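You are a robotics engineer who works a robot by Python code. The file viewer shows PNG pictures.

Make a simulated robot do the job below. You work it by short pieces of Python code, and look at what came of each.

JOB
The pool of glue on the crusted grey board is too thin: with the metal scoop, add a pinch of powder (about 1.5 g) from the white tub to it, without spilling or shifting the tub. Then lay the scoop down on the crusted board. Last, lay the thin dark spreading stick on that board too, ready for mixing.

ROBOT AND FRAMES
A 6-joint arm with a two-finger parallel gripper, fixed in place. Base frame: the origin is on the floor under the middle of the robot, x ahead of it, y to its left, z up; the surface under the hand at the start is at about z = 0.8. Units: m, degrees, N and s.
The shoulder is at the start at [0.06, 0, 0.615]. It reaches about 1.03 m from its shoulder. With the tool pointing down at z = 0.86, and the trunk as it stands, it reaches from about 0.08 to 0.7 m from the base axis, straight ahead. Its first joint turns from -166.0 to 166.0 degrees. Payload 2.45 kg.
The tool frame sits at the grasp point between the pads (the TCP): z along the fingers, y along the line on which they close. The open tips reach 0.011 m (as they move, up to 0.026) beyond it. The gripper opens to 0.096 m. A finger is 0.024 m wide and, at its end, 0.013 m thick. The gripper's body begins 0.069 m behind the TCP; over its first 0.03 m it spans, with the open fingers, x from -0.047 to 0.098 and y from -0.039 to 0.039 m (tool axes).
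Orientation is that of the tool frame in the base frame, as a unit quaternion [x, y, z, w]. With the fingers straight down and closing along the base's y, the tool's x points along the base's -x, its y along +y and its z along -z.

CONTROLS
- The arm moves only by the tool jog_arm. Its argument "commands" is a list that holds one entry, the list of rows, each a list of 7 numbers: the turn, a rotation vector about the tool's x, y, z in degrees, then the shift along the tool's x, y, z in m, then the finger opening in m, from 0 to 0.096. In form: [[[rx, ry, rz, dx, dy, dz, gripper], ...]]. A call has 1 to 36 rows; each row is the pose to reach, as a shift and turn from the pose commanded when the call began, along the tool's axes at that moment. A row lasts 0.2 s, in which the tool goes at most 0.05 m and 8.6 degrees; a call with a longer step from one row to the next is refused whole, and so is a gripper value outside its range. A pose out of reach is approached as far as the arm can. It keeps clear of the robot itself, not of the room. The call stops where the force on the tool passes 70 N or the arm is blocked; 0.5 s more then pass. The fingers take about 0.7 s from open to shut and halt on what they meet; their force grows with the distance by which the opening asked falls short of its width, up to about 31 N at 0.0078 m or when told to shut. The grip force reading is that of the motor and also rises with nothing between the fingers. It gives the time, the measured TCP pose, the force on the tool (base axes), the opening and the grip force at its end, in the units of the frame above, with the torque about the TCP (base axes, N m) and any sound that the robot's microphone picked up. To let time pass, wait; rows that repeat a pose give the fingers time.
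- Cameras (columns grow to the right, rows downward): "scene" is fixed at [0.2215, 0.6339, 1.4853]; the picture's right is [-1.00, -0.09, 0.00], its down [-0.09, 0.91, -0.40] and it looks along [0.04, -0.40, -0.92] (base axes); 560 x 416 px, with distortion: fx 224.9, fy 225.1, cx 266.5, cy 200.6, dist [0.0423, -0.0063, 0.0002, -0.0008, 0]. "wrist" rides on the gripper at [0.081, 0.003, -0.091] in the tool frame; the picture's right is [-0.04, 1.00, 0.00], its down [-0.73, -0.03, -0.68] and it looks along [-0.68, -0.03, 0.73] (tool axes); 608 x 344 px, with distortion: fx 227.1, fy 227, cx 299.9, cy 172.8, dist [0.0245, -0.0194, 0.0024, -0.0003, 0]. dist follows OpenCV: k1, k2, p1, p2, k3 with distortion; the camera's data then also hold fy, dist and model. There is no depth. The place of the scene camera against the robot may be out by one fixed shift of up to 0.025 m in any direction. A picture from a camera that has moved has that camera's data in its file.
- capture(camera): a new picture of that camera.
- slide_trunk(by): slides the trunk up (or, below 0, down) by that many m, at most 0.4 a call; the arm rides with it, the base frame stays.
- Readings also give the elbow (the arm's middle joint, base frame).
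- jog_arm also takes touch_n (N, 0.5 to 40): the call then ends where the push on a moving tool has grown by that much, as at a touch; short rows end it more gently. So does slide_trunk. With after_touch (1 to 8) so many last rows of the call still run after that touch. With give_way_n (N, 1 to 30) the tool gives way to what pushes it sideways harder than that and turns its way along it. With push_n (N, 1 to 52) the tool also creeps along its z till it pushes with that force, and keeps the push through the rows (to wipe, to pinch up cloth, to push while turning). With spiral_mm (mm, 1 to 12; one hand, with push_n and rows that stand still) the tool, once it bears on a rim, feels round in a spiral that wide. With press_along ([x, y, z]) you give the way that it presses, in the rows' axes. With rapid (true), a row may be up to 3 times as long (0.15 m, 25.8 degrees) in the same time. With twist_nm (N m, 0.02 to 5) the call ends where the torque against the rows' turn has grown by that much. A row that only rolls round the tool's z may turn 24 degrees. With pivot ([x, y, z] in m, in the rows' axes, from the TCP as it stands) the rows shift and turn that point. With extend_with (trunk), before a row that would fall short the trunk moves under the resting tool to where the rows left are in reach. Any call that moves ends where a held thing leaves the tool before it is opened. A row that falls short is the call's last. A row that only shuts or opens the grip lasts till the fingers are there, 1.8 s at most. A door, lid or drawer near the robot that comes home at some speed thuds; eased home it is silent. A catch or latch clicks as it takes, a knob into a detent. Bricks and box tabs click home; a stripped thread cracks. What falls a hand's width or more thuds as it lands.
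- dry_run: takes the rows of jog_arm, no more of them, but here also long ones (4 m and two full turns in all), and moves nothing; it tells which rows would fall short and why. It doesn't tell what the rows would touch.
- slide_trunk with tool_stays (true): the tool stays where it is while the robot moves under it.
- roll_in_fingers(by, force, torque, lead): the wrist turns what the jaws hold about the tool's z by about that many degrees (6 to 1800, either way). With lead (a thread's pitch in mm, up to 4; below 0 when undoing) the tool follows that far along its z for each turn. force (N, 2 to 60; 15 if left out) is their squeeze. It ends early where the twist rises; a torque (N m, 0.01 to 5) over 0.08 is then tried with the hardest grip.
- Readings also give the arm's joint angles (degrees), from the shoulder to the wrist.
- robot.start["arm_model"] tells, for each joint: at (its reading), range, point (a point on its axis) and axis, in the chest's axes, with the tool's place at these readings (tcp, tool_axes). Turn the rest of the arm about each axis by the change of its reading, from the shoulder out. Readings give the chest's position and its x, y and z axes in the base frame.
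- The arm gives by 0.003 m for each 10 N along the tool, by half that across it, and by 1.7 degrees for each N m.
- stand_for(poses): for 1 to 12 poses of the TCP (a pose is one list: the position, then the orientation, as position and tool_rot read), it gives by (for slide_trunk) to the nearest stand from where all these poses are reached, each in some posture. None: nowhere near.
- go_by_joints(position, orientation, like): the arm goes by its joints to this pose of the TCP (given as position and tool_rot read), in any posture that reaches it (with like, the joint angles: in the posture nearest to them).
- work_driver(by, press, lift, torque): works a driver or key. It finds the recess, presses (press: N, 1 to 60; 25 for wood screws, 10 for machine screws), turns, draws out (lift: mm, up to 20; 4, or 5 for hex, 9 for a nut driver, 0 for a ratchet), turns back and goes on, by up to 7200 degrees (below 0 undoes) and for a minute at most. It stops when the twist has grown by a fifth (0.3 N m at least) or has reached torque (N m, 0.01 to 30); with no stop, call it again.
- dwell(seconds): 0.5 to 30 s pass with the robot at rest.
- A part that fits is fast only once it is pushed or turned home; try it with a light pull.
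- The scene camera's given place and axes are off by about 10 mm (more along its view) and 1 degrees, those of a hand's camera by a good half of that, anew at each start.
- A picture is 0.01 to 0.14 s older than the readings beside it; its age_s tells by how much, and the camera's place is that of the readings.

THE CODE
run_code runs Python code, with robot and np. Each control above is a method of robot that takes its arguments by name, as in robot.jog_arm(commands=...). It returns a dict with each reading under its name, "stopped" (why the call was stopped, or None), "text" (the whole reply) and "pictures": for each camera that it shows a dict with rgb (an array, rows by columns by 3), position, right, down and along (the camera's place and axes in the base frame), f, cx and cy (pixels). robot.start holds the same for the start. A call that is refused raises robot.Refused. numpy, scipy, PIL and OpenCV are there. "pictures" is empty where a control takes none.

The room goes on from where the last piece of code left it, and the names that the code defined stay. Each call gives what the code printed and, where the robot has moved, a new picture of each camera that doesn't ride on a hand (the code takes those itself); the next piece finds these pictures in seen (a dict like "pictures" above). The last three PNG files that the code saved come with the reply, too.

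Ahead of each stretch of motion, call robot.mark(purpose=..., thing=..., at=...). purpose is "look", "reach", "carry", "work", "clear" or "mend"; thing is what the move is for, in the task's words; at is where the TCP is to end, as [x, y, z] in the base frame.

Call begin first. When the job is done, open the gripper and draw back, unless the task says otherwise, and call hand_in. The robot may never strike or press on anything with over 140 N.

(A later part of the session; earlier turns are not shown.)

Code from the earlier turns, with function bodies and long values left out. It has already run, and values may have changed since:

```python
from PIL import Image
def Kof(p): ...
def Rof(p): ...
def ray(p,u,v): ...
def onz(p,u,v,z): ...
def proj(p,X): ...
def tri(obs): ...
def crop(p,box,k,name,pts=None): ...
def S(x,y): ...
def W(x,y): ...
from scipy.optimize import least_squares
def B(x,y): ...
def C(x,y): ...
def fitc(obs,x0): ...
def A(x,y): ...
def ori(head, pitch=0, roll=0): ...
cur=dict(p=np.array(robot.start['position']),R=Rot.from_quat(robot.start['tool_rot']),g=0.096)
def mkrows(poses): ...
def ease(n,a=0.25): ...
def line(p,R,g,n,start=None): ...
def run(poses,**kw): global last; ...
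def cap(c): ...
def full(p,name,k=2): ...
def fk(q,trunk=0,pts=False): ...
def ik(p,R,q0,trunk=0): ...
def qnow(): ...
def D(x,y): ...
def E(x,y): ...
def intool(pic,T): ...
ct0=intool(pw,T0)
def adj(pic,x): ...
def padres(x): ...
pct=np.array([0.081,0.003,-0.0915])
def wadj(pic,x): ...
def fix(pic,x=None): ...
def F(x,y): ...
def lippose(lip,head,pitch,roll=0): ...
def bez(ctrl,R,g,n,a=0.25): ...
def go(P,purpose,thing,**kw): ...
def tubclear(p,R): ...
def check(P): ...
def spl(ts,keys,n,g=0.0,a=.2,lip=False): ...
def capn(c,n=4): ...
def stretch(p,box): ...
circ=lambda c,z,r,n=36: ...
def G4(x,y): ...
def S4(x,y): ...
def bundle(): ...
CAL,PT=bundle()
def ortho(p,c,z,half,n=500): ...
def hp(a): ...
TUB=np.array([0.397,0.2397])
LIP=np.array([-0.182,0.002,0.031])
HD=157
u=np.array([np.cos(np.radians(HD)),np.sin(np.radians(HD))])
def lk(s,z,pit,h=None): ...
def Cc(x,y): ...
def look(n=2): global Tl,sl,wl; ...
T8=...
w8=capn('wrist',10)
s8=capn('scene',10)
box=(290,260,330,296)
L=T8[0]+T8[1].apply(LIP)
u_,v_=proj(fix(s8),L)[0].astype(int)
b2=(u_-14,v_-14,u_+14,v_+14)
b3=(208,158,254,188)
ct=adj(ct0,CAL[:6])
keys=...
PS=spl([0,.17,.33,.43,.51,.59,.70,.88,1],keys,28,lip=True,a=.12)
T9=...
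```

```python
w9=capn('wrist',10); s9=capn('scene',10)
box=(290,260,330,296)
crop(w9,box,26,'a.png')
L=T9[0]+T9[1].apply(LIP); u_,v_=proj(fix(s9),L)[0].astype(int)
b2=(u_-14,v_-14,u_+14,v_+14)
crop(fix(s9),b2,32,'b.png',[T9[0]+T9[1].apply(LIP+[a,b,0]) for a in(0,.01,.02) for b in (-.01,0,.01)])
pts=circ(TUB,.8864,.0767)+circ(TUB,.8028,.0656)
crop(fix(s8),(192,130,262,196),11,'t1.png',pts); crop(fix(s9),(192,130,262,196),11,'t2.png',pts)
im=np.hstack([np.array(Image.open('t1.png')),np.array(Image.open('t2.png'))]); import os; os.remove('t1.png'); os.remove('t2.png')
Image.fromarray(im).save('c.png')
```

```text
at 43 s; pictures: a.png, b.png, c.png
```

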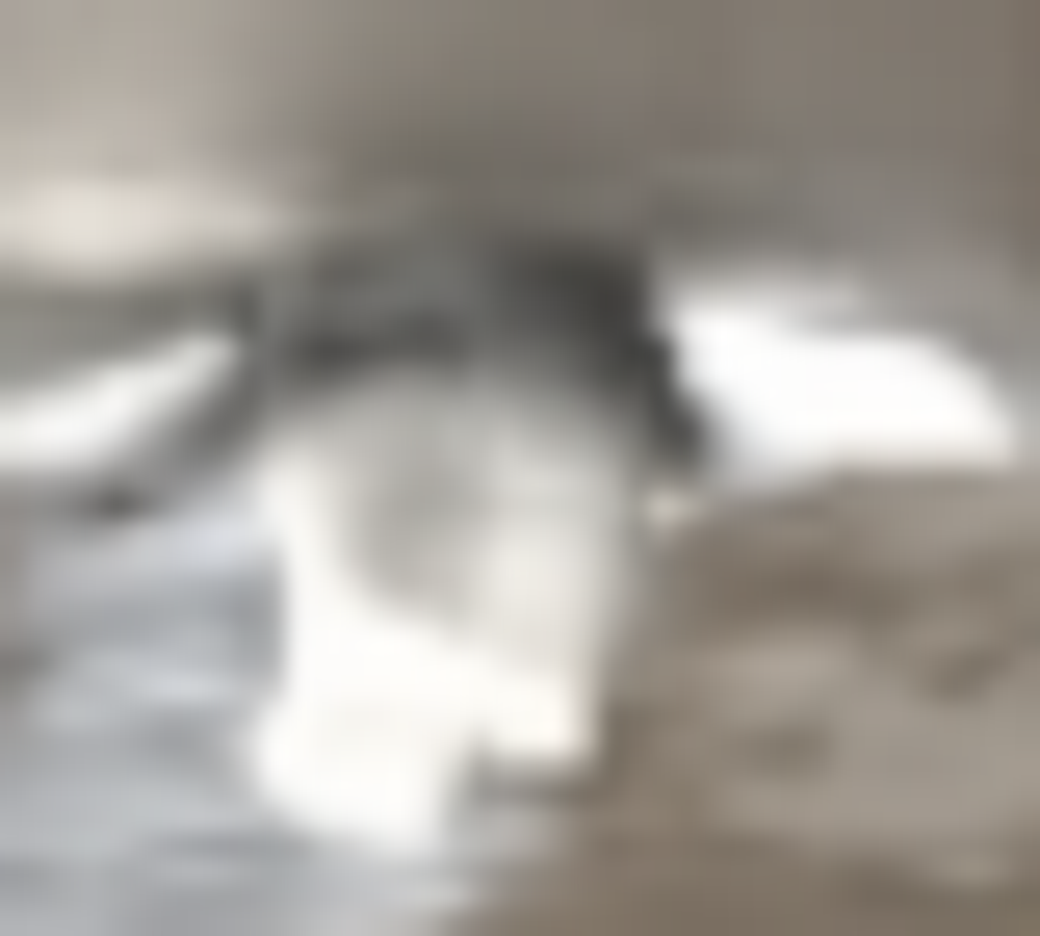

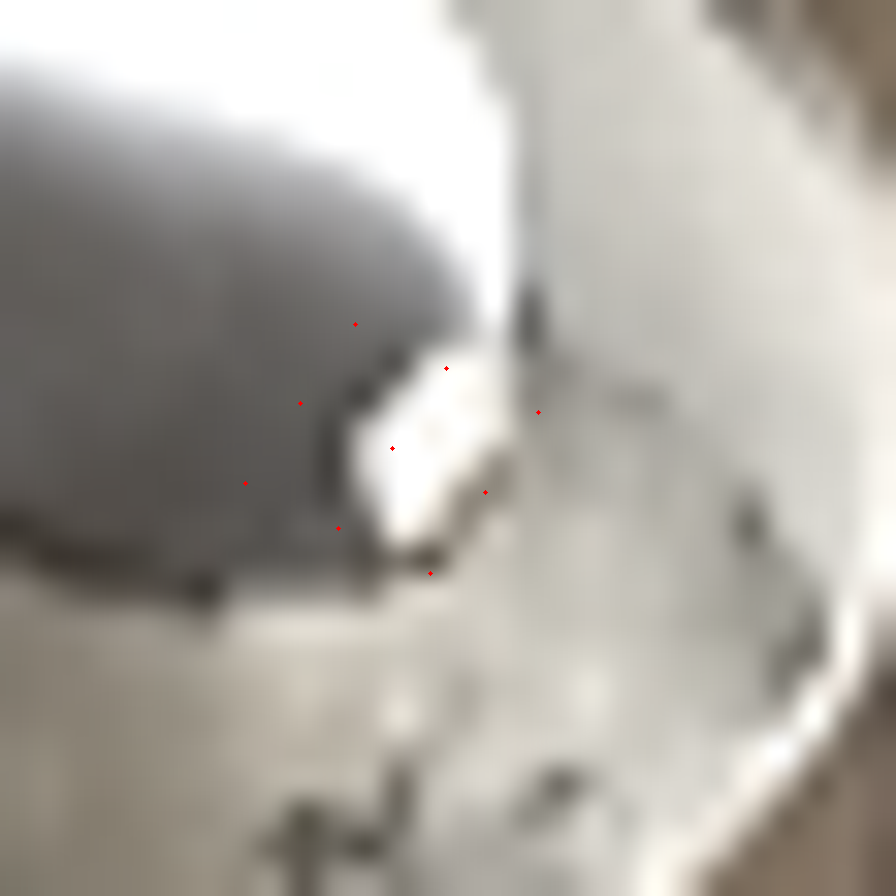

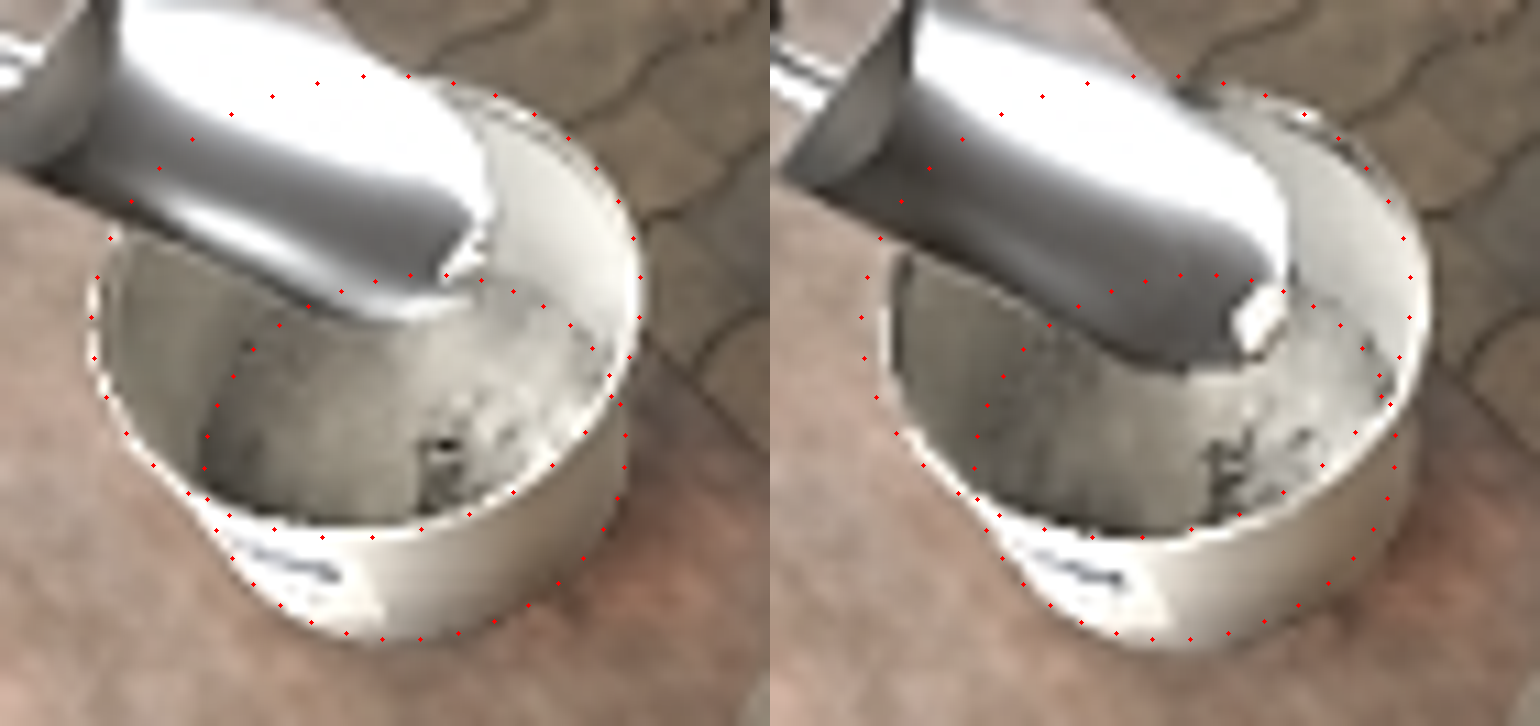

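```python
def C9(x,y): return (192+(x-770)/11-.5,130+y/11-.5)
q9=[C9(*q) for q in [(881,320),(890,395),(930,460),(1040,532),(1140,546),(1240,524),(1340,470),(1410,385),(1432,300),(1415,215)]]
rr=least_squares(lambda c:[np.linalg.norm(onz(fix(s9),*q,.8864)[:2]-c)-.0767 for q in q9],TUB); print('tub now',rr.x,rr.x-TUB)
TUB0=TUB.copy(); l0=cur['p']+cur['R'].apply(LIP); TUB=rr.x
POOL=PT['pool'].copy()
keys=[[*l0,HD,3,0],[.343,.275,.915,158,0,0],[.275,.385,.912,164,0,0],[POOL[0]+.006,POOL[1]-.001,.850,170,10,0]]
PS=spl([0,.12,.55,1],keys,20,lip=True,a=.35)
check(PS)
if min(tubclear(p,R)[0] for p,R,g in PS)>.009:
    r=go(PS,'carry','powder in the metal scoop')
    if r: w10,s10,T10=look()
```

```text
tub now [0.3914 0.2412] [-0.0056  0.0015]
0 [0.52  0.191 0.939] lip [0.353 0.259 0.9  ] [ -23   13   59   -2  105 -134]  [0.014 0.896] step 0.001 0.3
1 [0.519 0.193 0.941] lip [0.352 0.262 0.903] [ -24   14   59   -2  106 -134]  [0.017 0.899] step 0.003 0.7
2 [0.517 0.198 0.943] lip [0.349 0.266 0.909] [ -24   15   57   -1  107 -134]  [0.021 0.905] step 0.005 1.0
3 [0.514 0.205 0.946] lip [0.345 0.272 0.914] [ -24   15   56    0  109 -133]  [0.024 0.91 ] step 0.008 1.0
4 [0.509 0.215 0.946] lip [0.34  0.281 0.915] [ -26   15   56    0  109 -133]  [0.026 0.911] step 0.012 0.5
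5 [0.502 0.231 0.946] lip [0.331 0.294 0.915] [ -28   15   56    0  109 -131]  [0.024 0.911] step 0.017 0.7
6 [0.492 0.252 0.946] lip [0.32  0.312 0.915] [ -30   16   55    0  109 -130]  [0.024 0.911] step 0.023 1.0
7 [0.48  0.275 0.945] lip [0.308 0.332 0.914] [ -33   16   55    0  109 -128]  [0.023 0.91 ] step 0.026 1.1
8 [0.469 0.299 0.944] lip [0.295 0.353 0.913] [ -36   17   54    0  109 -126]  [0.022 0.909] step 0.027 1.1
9 [0.457 0.323 0.944] lip [0.283 0.373 0.913] [ -39   18   53    0  110 -124]  [0.025 0.909] step 0.026 1.1
10 [0.447 0.344 0.943] lip [0.271 0.391 0.911] [ -42   19   51    0  110 -123]  [0.032 0.907] step 0.023 1.0
11 [0.437 0.364 0.94 ] lip [0.261 0.408 0.907] [ -44   19   51   -1  110 -121]  [0.039 0.903] step 0.023 1.2
12 [0.426 0.384 0.936] lip [0.25  0.425 0.899] [ -47   20   51   -2  109 -120]  [0.051 0.895] step 0.023 1.6
13 [0.416 0.403 0.931] lip [0.24  0.44  0.889] [ -50   20   51   -3  107 -118]  [0.064 0.885] step 0.022 1.9
14 [0.407 0.419 0.926] lip [0.232 0.454 0.879] [ -52   20   52   -5  106 -117]  [0.076 0.875] step 0.019 1.9
15 [0.399 0.432 0.922] lip [0.225 0.464 0.869] [ -54   21   52   -6  104 -116]  [0.088 0.866] step 0.016 1.7
16 [0.392 0.442 0.918] lip [0.219 0.473 0.862] [ -56   21   53   -8  103 -115]  [0.097 0.858] step 0.013 1.4
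17 [0.388 0.449 0.915] lip [0.215 0.479 0.856] [ -57   21   53   -9  102 -115]  [0.104 0.852] step 0.009 1.1
18 [0.385 0.454 0.913] lip [0.213 0.483 0.852] [ -58   21   53   -9  102 -114]  [0.109 0.848] step 0.006 0.7
19 [0.383 0.456 0.912] lip [0.212 0.484 0.85 ] [ -58   21   54   -9  102 -114]  [0.111 0.846] step 0.003 0.3
every row is in reach
time_s: 47.6
position: [0.3838, 0.4548, 0.9137]
tool_rot: [0.993, -0.087, 0.083, 0.008]
force: [0.8, -0.5, -1.9]
moment: [0.02, -0.09, -0.01]
width: 0.0214
gripper_force: 30.2
joint angles: [-58.1, 20.6, 0.0, 54.0, -9.1, 101.6, -114.0]
elbow: [0.1557, 0.1558, 0.9889]
joints allow a turn about the tool's z of: [280.0, -50.0]
trunk travel left (down, up): [-0.15, 0.0]
chest position: [-0.0004, -0.0009, 0.6142]
chest axes: [[1.0, 0.0, -0.0001], [0.0, 1.0, -0.0003], [0.0001, 0.0003, 1.0]]
err [ 0.0005 -0.0015  0.0016] [-0.0056  0.4446 -0.0214]
lip [0.2118 0.4831 0.8529]
at 48 s; pictures: scene, w.png, c.png, b.png
```

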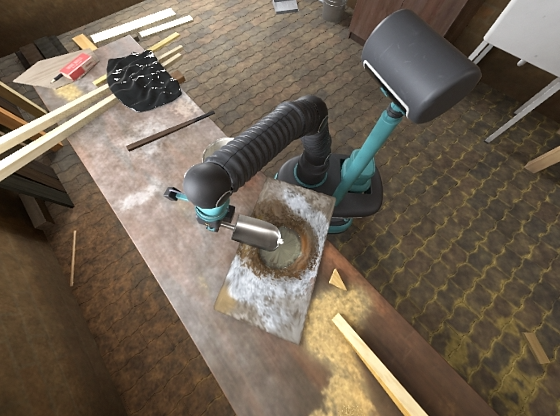

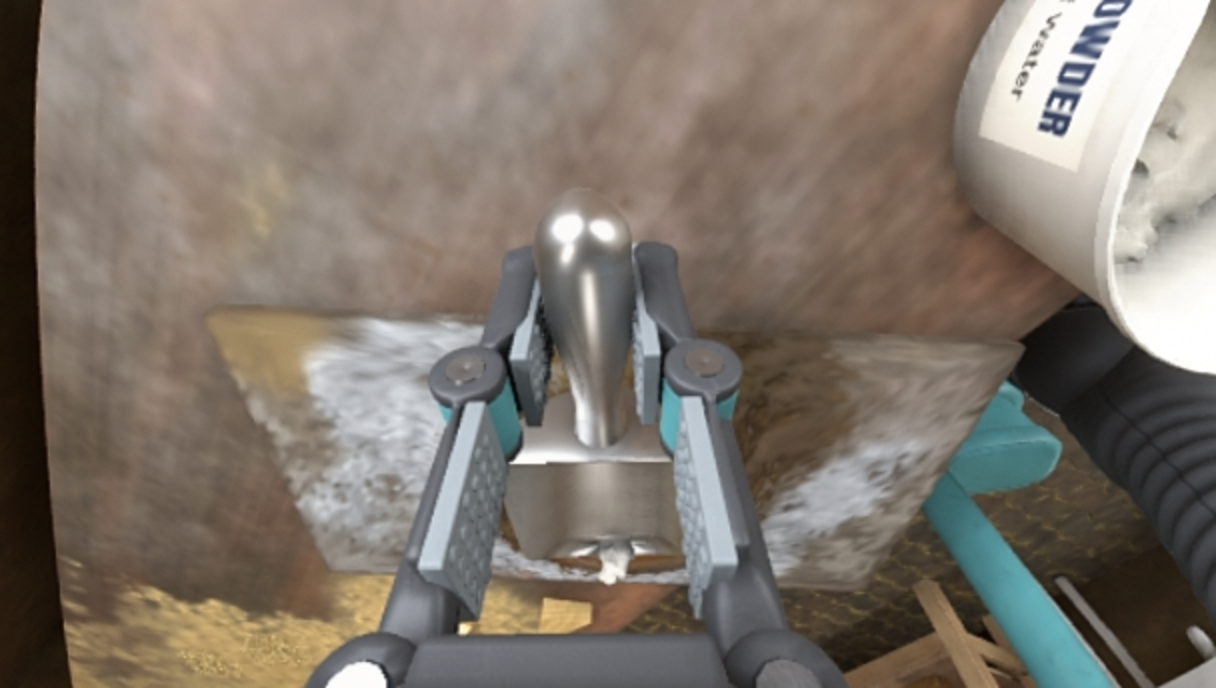

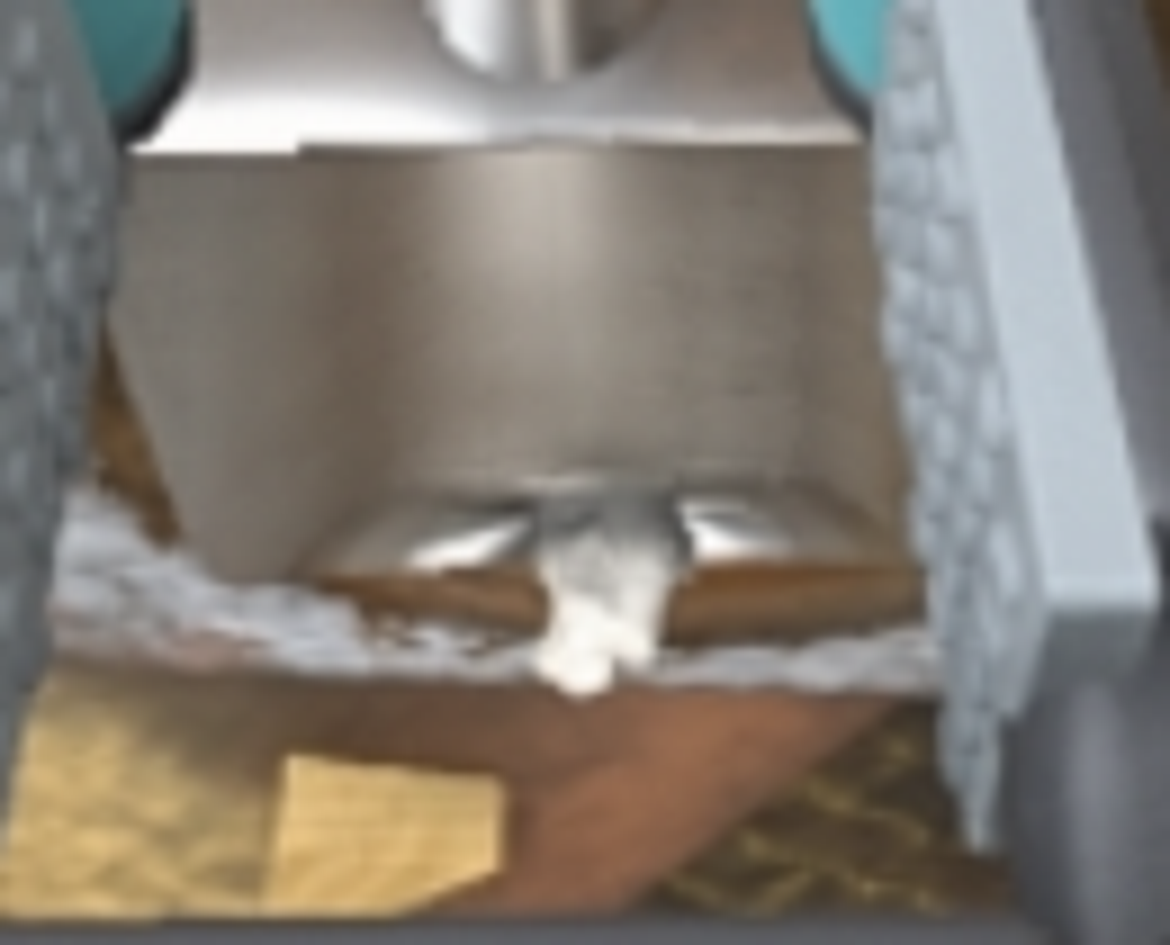

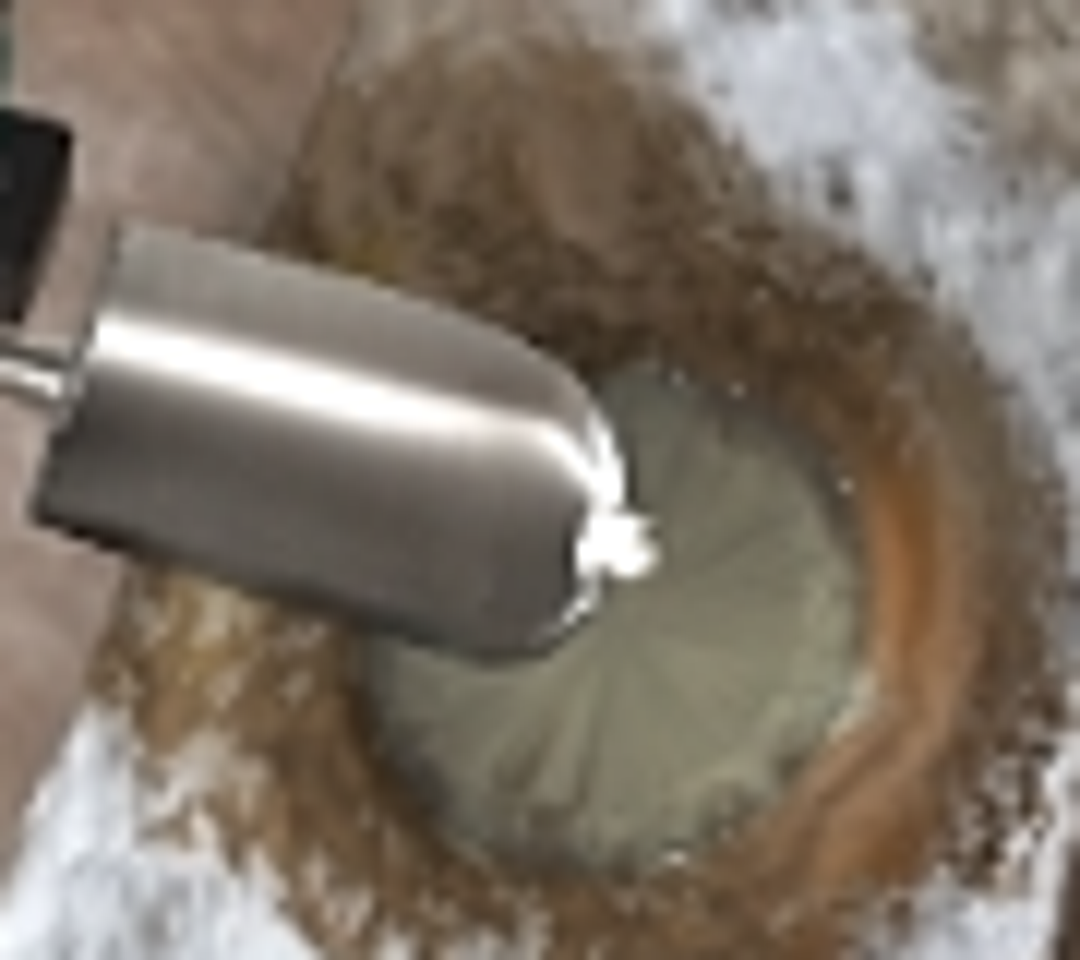

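```python
w10=capn('wrist',5); s10=capn('scene',5)
l0=cur['p']+cur['R'].apply(LIP)
keys=[[*l0,170,10,0],[l0[0]+.002,l0[1],.836,171,38,0],[l0[0]+.003,l0[1],.834,172,68,0]]
PS=spl([0,.5,1],keys,13,lip=True,a=.25)
check(PS)
r=go(PS,'work','powder into the pool of glue')
if r: w11,s11,T11=look(1)
```

```text
0 [0.382 0.457 0.915] lip [0.212 0.484 0.849] [ -59   21   54  -11  102 -114]  [0.111 0.845] step 0.003 1.1
1 [0.379 0.458 0.921] lip [0.212 0.484 0.847] [ -60   20   54  -13  101 -113]  [0.112 0.844] step 0.007 2.8
2 [0.373 0.459 0.931] lip [0.212 0.484 0.844] [ -63   19   54  -18  100 -112]  [0.115 0.841] step 0.012 4.5
3 [0.365 0.461 0.943] lip [0.213 0.484 0.841] [ -66   18   55  -23   99 -110]  [0.121 0.838] step 0.015 5.5
4 [0.355 0.463 0.955] lip [0.213 0.484 0.838] [ -69   17   56  -29   99 -108]  [0.128 0.835] step 0.016 5.6
5 [0.343 0.466 0.967] lip [0.214 0.484 0.836] [ -72   16   58  -35   98 -106]  [0.138 0.834] step 0.017 5.7
6 [0.33  0.468 0.978] lip [0.214 0.484 0.836] [ -76   15   59  -41   98 -104]  [0.147 0.833] step 0.018 5.8
7 [0.315 0.471 0.989] lip [0.214 0.484 0.835] [ -79   15   61  -47   98 -102]  [0.157 0.833] step 0.018 5.8
8 [0.299 0.474 0.998] lip [0.214 0.484 0.835] [ -83   14   63  -54   99 -100]  [0.167 0.833] step 0.019 5.9
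9 [0.282 0.477 1.006] lip [0.215 0.484 0.834] [-86  14  66 -60  99 -97]  [0.176 0.833] step 0.019 6.0
10 [0.267 0.479 1.011] lip [0.215 0.484 0.834] [-89  13  68 -65 100 -95]  [0.183 0.833] step 0.016 4.9
11 [0.258 0.48  1.013] lip [0.215 0.484 0.834] [-90  13  69 -68 101 -94]  [0.187 0.833] step 0.01 3.1
12 [0.254 0.481 1.014] lip [0.215 0.484 0.834] [-91  13  70 -69 101 -93]  [0.189 0.833] step 0.004 1.2
every row is in reach
time_s: 50.6
position: [0.2544, 0.4806, 1.0136]
tool_rot: [0.827, -0.058, 0.558, 0.038]
force: [0.2, 0.2, -1.1]
moment: [-0.01, -0.04, -0.01]
width: 0.0214
gripper_force: 30.4
joint angles: [-91.0, 12.9, 0.0, 70.2, -68.8, 100.9, -93.0]
elbow: [0.0595, 0.1324, 1.0106]
joints allow a turn about the tool's z of: [260.0, -70.0]
trunk travel left (down, up): [-0.15, 0.0]
chest position: [-0.0004, -0.0009, 0.6142]
chest axes: [[1.0, 0.0, 0.0], [0.0, 1.0, -0.0003], [0.0, 0.0003, 1.0]]
err [ 0.0003 -0.0004 -0.0008] [ 0.1051 -0.0246  0.049 ]
lip [0.2151 0.4844 0.8332]
at 51 s; pictures: scene, w.png, c.png, b.png
```

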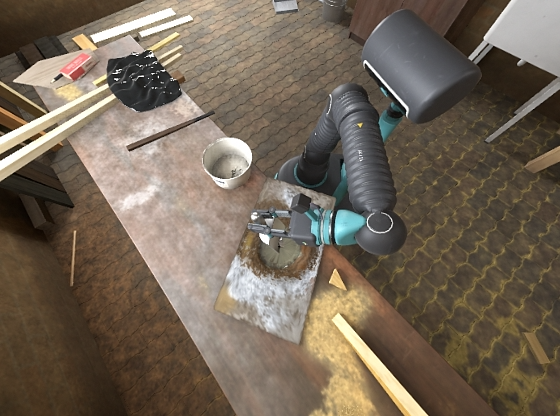

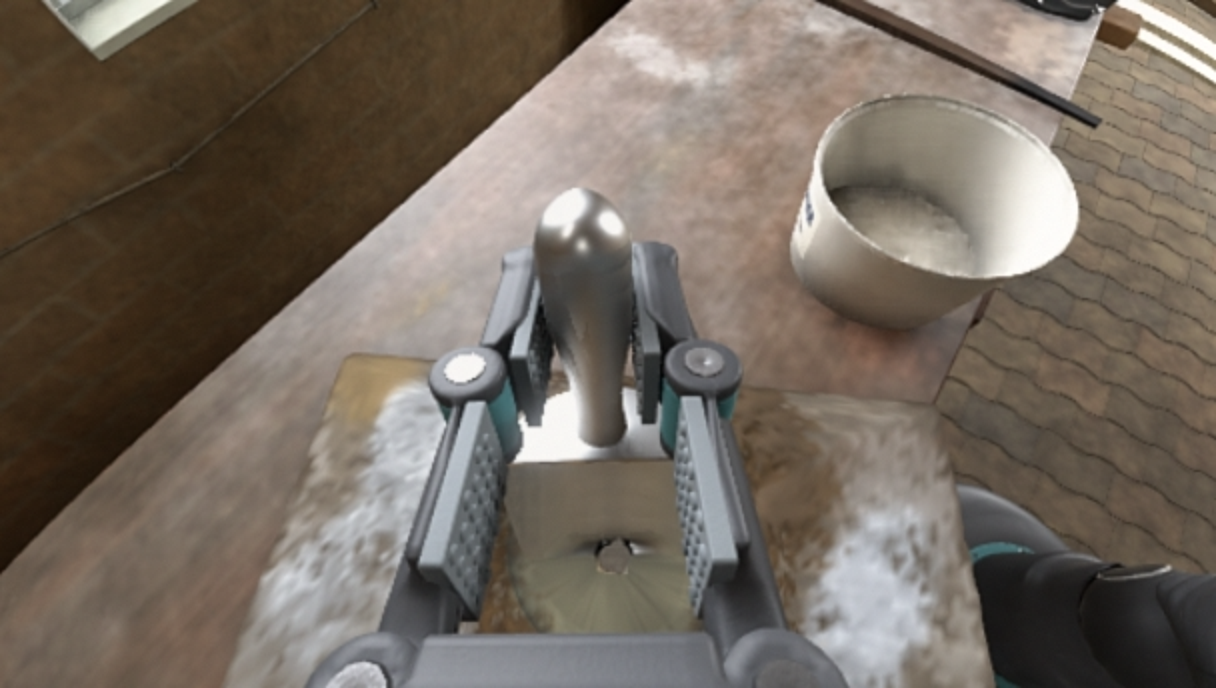

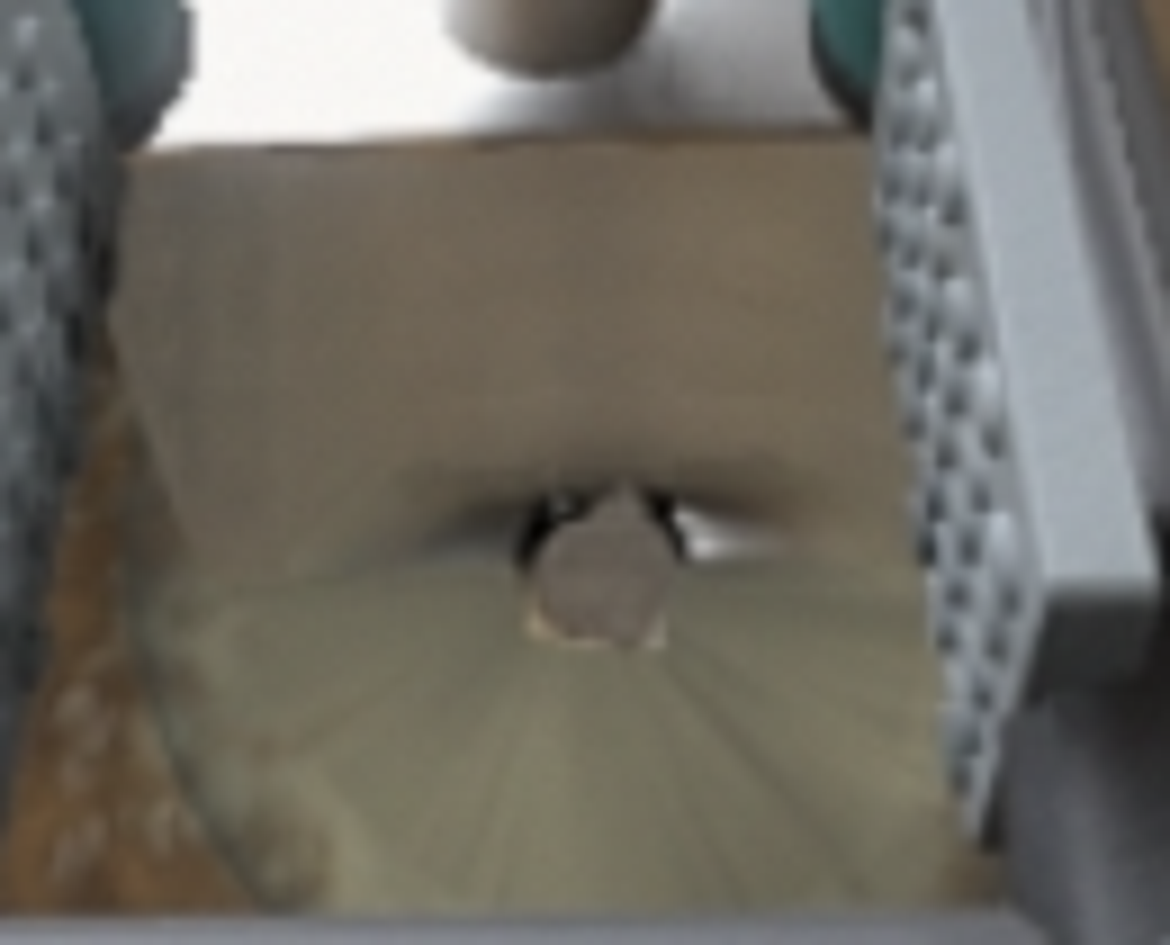

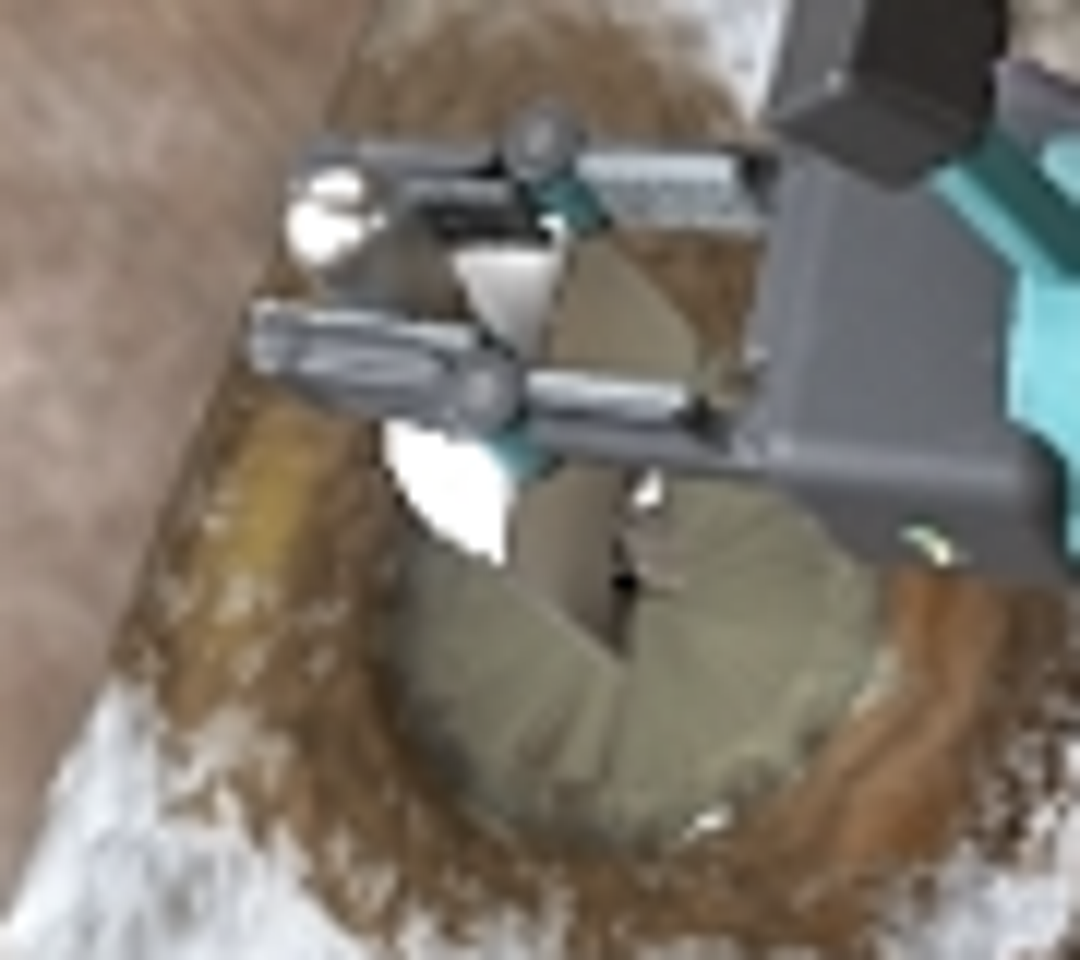

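```python
w11b=capn('wrist',2); s11b=capn('scene',2)
box=(285,258,335,300)
crop(stretch(w11b,box),box,22,'a.png')
b2=(258,228,304,272)
crop(fix(stretch(s11b,b2)),b2,22,'b.png',[T11[0]+T11[1].apply(LIP),[.208,.485,.805]])
```

```text
at 51 s; pictures: a.png, b.png
```

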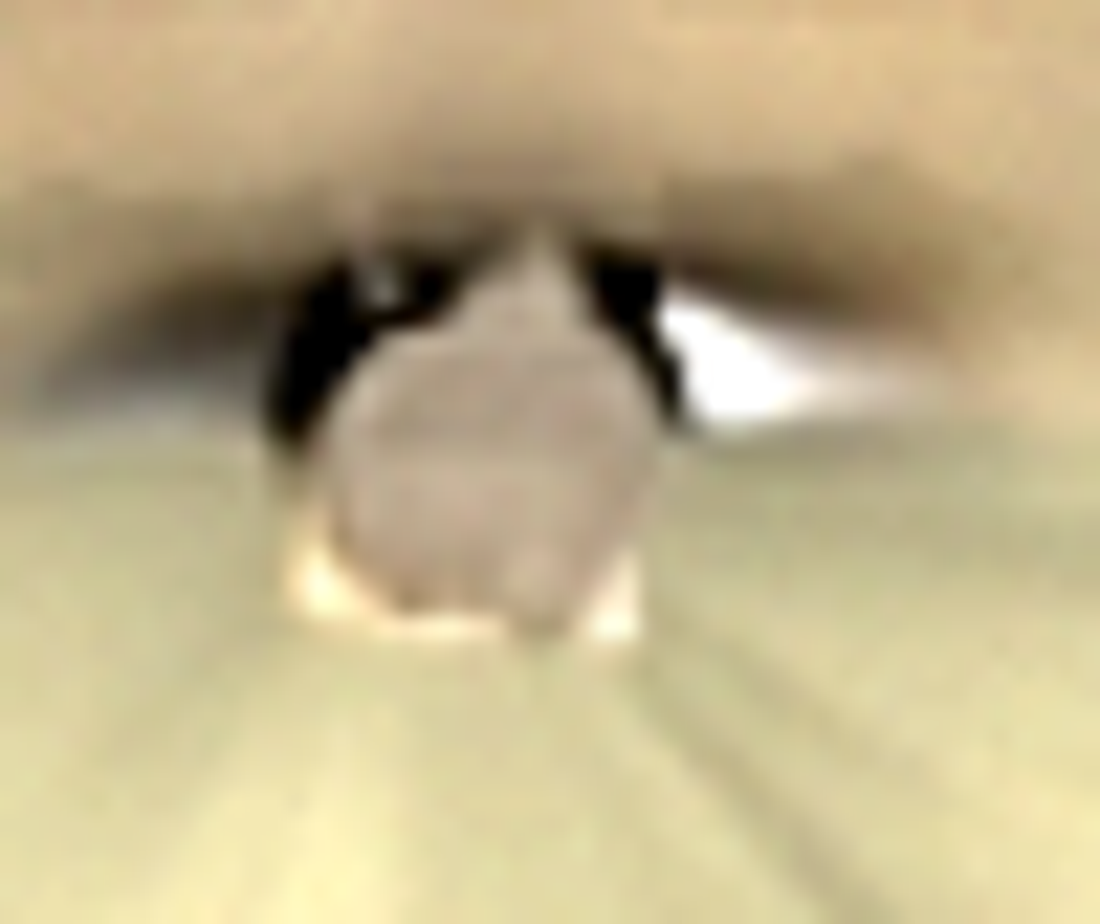

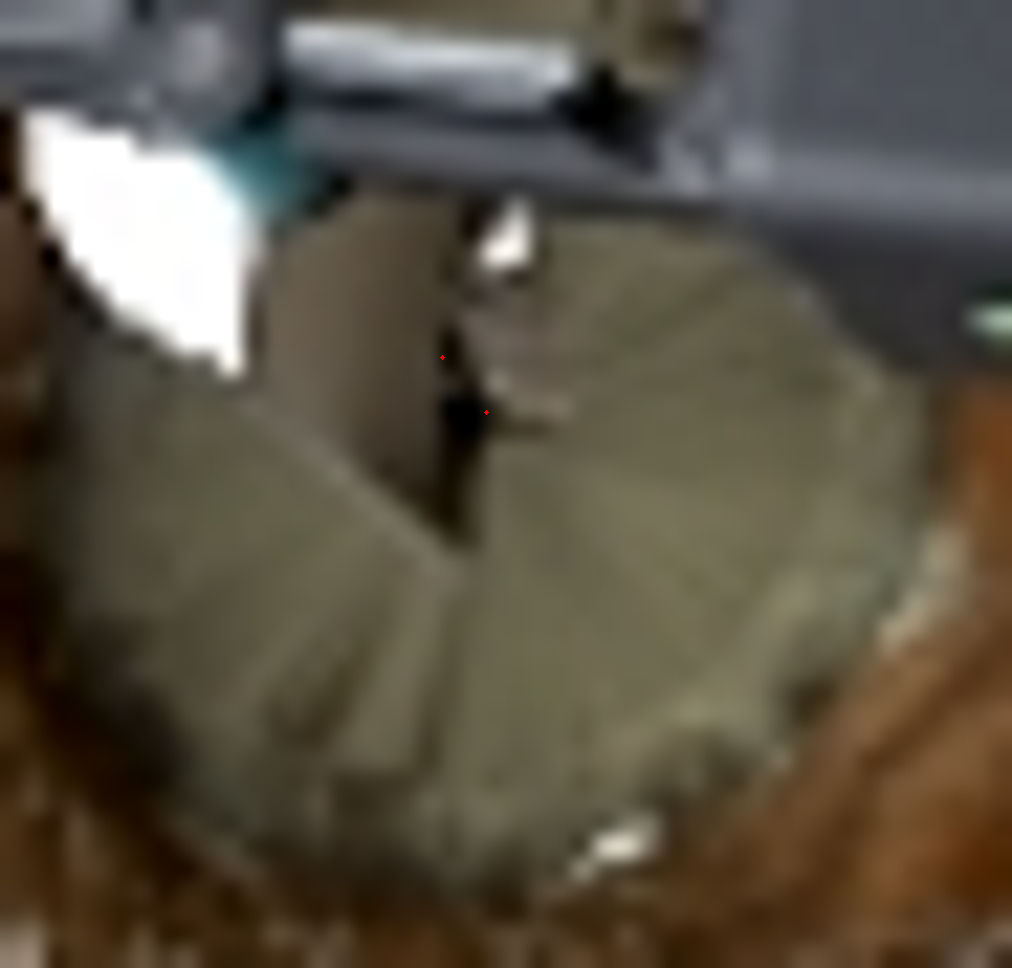

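```python
l0=cur['p']+cur['R'].apply(LIP)
keys=[[*l0,172,68,0],[l0[0]-.002,l0[1],.836,174,96,0]]
PS=spl([0,1],keys,6,lip=True,a=.25)
check(PS)
r=go(PS,'work','powder into the pool of glue')
if r: w12,s12,T12=look(1)
```

```text
0 [0.247 0.482 1.016] lip [0.215 0.484 0.834] [-92  13  71 -71 101 -92]  [0.192 0.834] step 0.008 2.3
1 [0.228 0.485 1.019] lip [0.214 0.484 0.835] [-95  13  73 -76 103 -90]  [0.199 0.835] step 0.019 5.7
2 [0.209 0.487 1.02 ] lip [0.214 0.484 0.835] [-98  13  76 -82 105 -88]  [0.205 0.835] step 0.02 6.0
3 [0.189 0.489 1.018] lip [0.213 0.484 0.835] [-100   14   80  -87  106  -86]  [0.21  0.836] step 0.02 6.0
4 [0.171 0.491 1.015] lip [0.213 0.484 0.836] [-102   14   83  -92  108  -84]  [0.214 0.837] step 0.019 5.7
5 [0.163 0.492 1.014] lip [0.213 0.484 0.836] [-103   14   84  -93  109  -83]  [0.215 0.837] step 0.007 2.3
every row is in reach
time_s: 52.4
position: [0.1637, 0.4906, 1.0138]
tool_rot: [0.67, -0.035, 0.741, 0.036]
force: [-0.3, -0.5, -0.3]
moment: [0.02, 0.04, -0.01]
width: 0.0214
gripper_force: 30.5
joint angles: [-102.7, 14.0, 0.0, 84.4, -93.2, 109.0, -82.9]
elbow: [0.0304, 0.1381, 1.0062]
joints allow a turn about the tool's z of: [250.0, -80.0]
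trunk travel left (down, up): [-0.15, 0.0]
chest position: [-0.0004, -0.0009, 0.6142]
chest axes: [[1.0, 0.0, 0.0], [0.0, 1.0, -0.0003], [0.0, 0.0003, 1.0]]
err [ 0.0003 -0.0011  0.    ] [0.2323 0.2266 0.2496]
lip [0.2124 0.4843 0.8358]
at 52 s; pictures: scene, w.png, c.png, b.png
```

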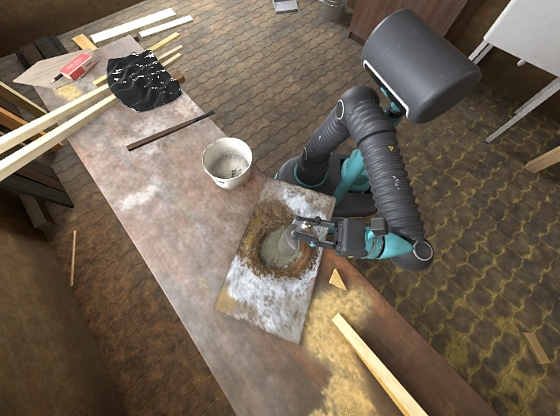

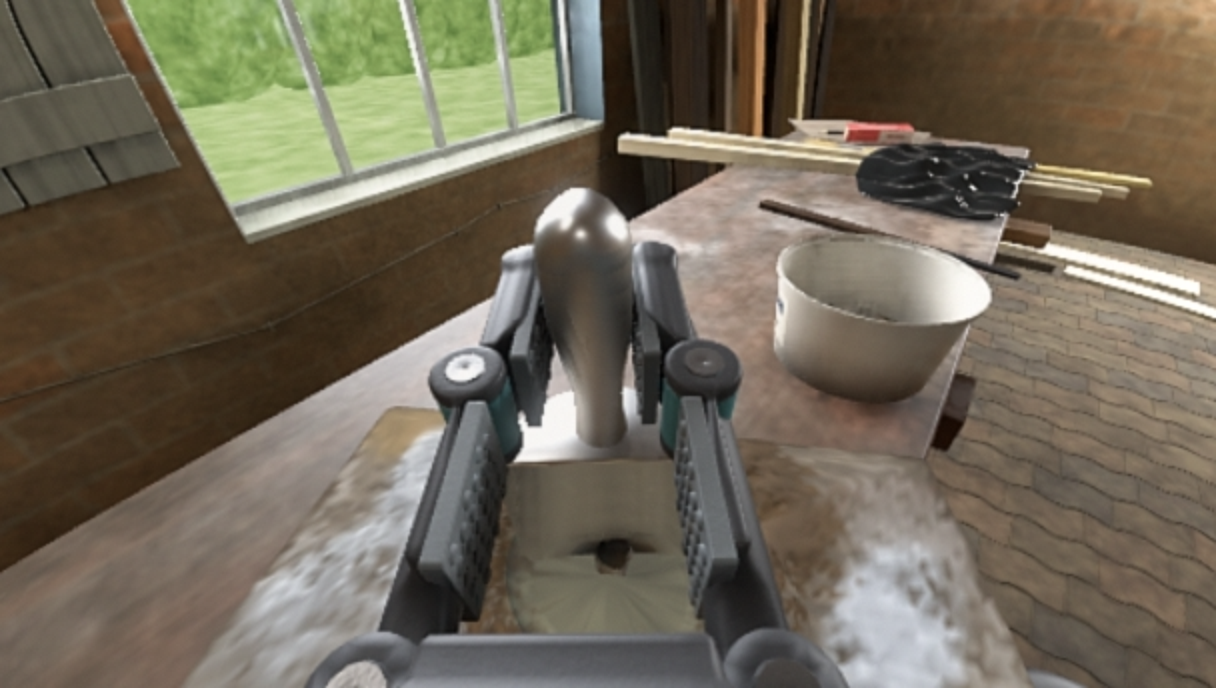

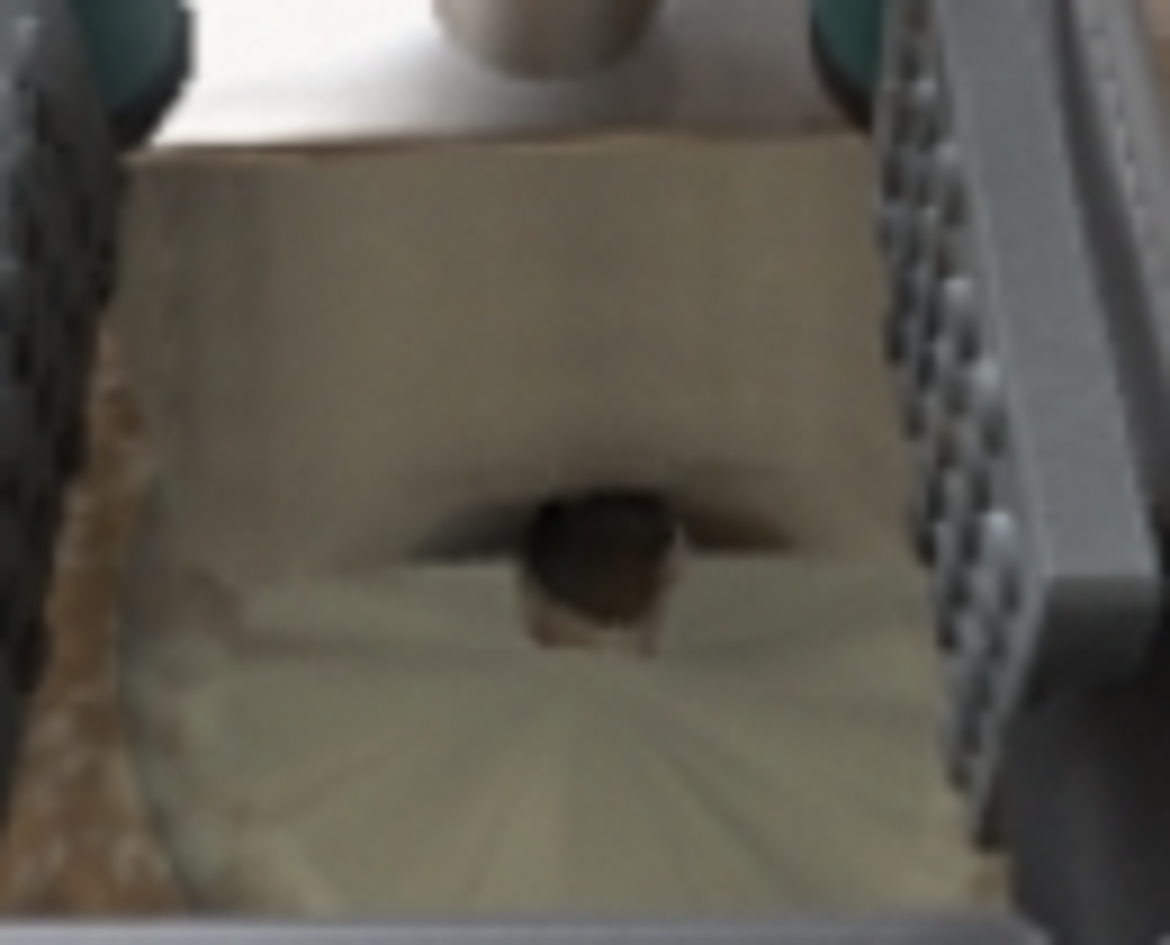

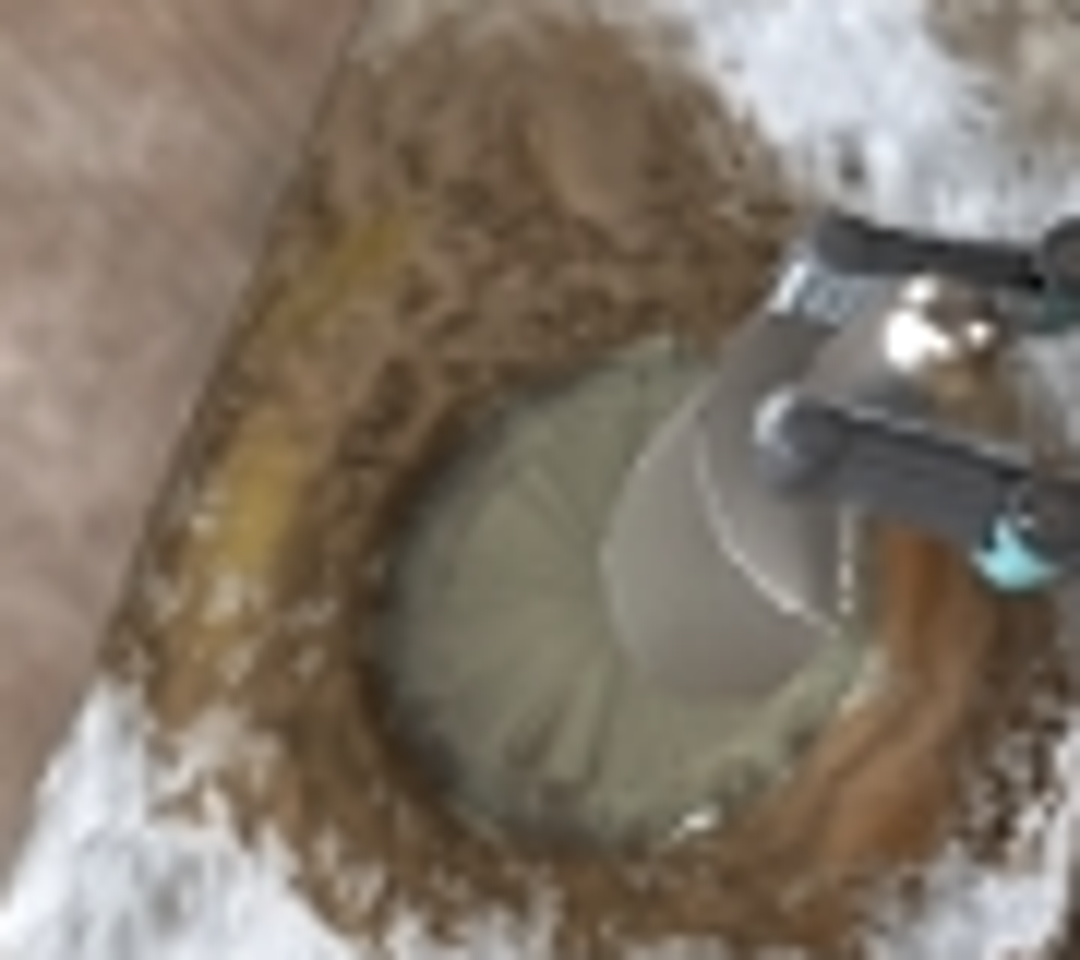

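```python
p0=cur['p'].copy(); R_=cur['R']
PS=[(p0+[0,0,dz],R_,0.0) for dz in (.035,-.004,.035,-.004,0)]
r=go(PS,'work','powder into the pool of glue',rapid=True)
if r: w13,s13,T13=look(1)
```

```text
every row is in reach
time_s: 53.8
position: [0.1661, 0.4921, 1.0149]
tool_rot: [0.67, -0.033, 0.741, 0.04]
force: [-0.1, 0.4, -0.3]
moment: [0.01, 0.04, -0.02]
width: 0.0214
gripper_force: 30.0
joint angles: [-102.4, 14.1, 0.0, 84.3, -93.3, 108.8, -83.3]
elbow: [0.0297, 0.1361, 1.0088]
joints allow a turn about the tool's z of: [250.0, -80.0]
trunk travel left (down, up): [-0.15, 0.0]
chest position: [-0.0004, -0.0009, 0.6142]
chest axes: [[1.0, 0.0, 0.0], [0.0, 1.0, -0.0004], [0.0, 0.0004, 1.0]]
err [0.0027 0.0004 0.0011] [-0.2439  0.2515  0.0626]
lip [0.2147 0.4842 0.837 ]
at 54 s; pictures: scene, w.png, c.png, b.png
```

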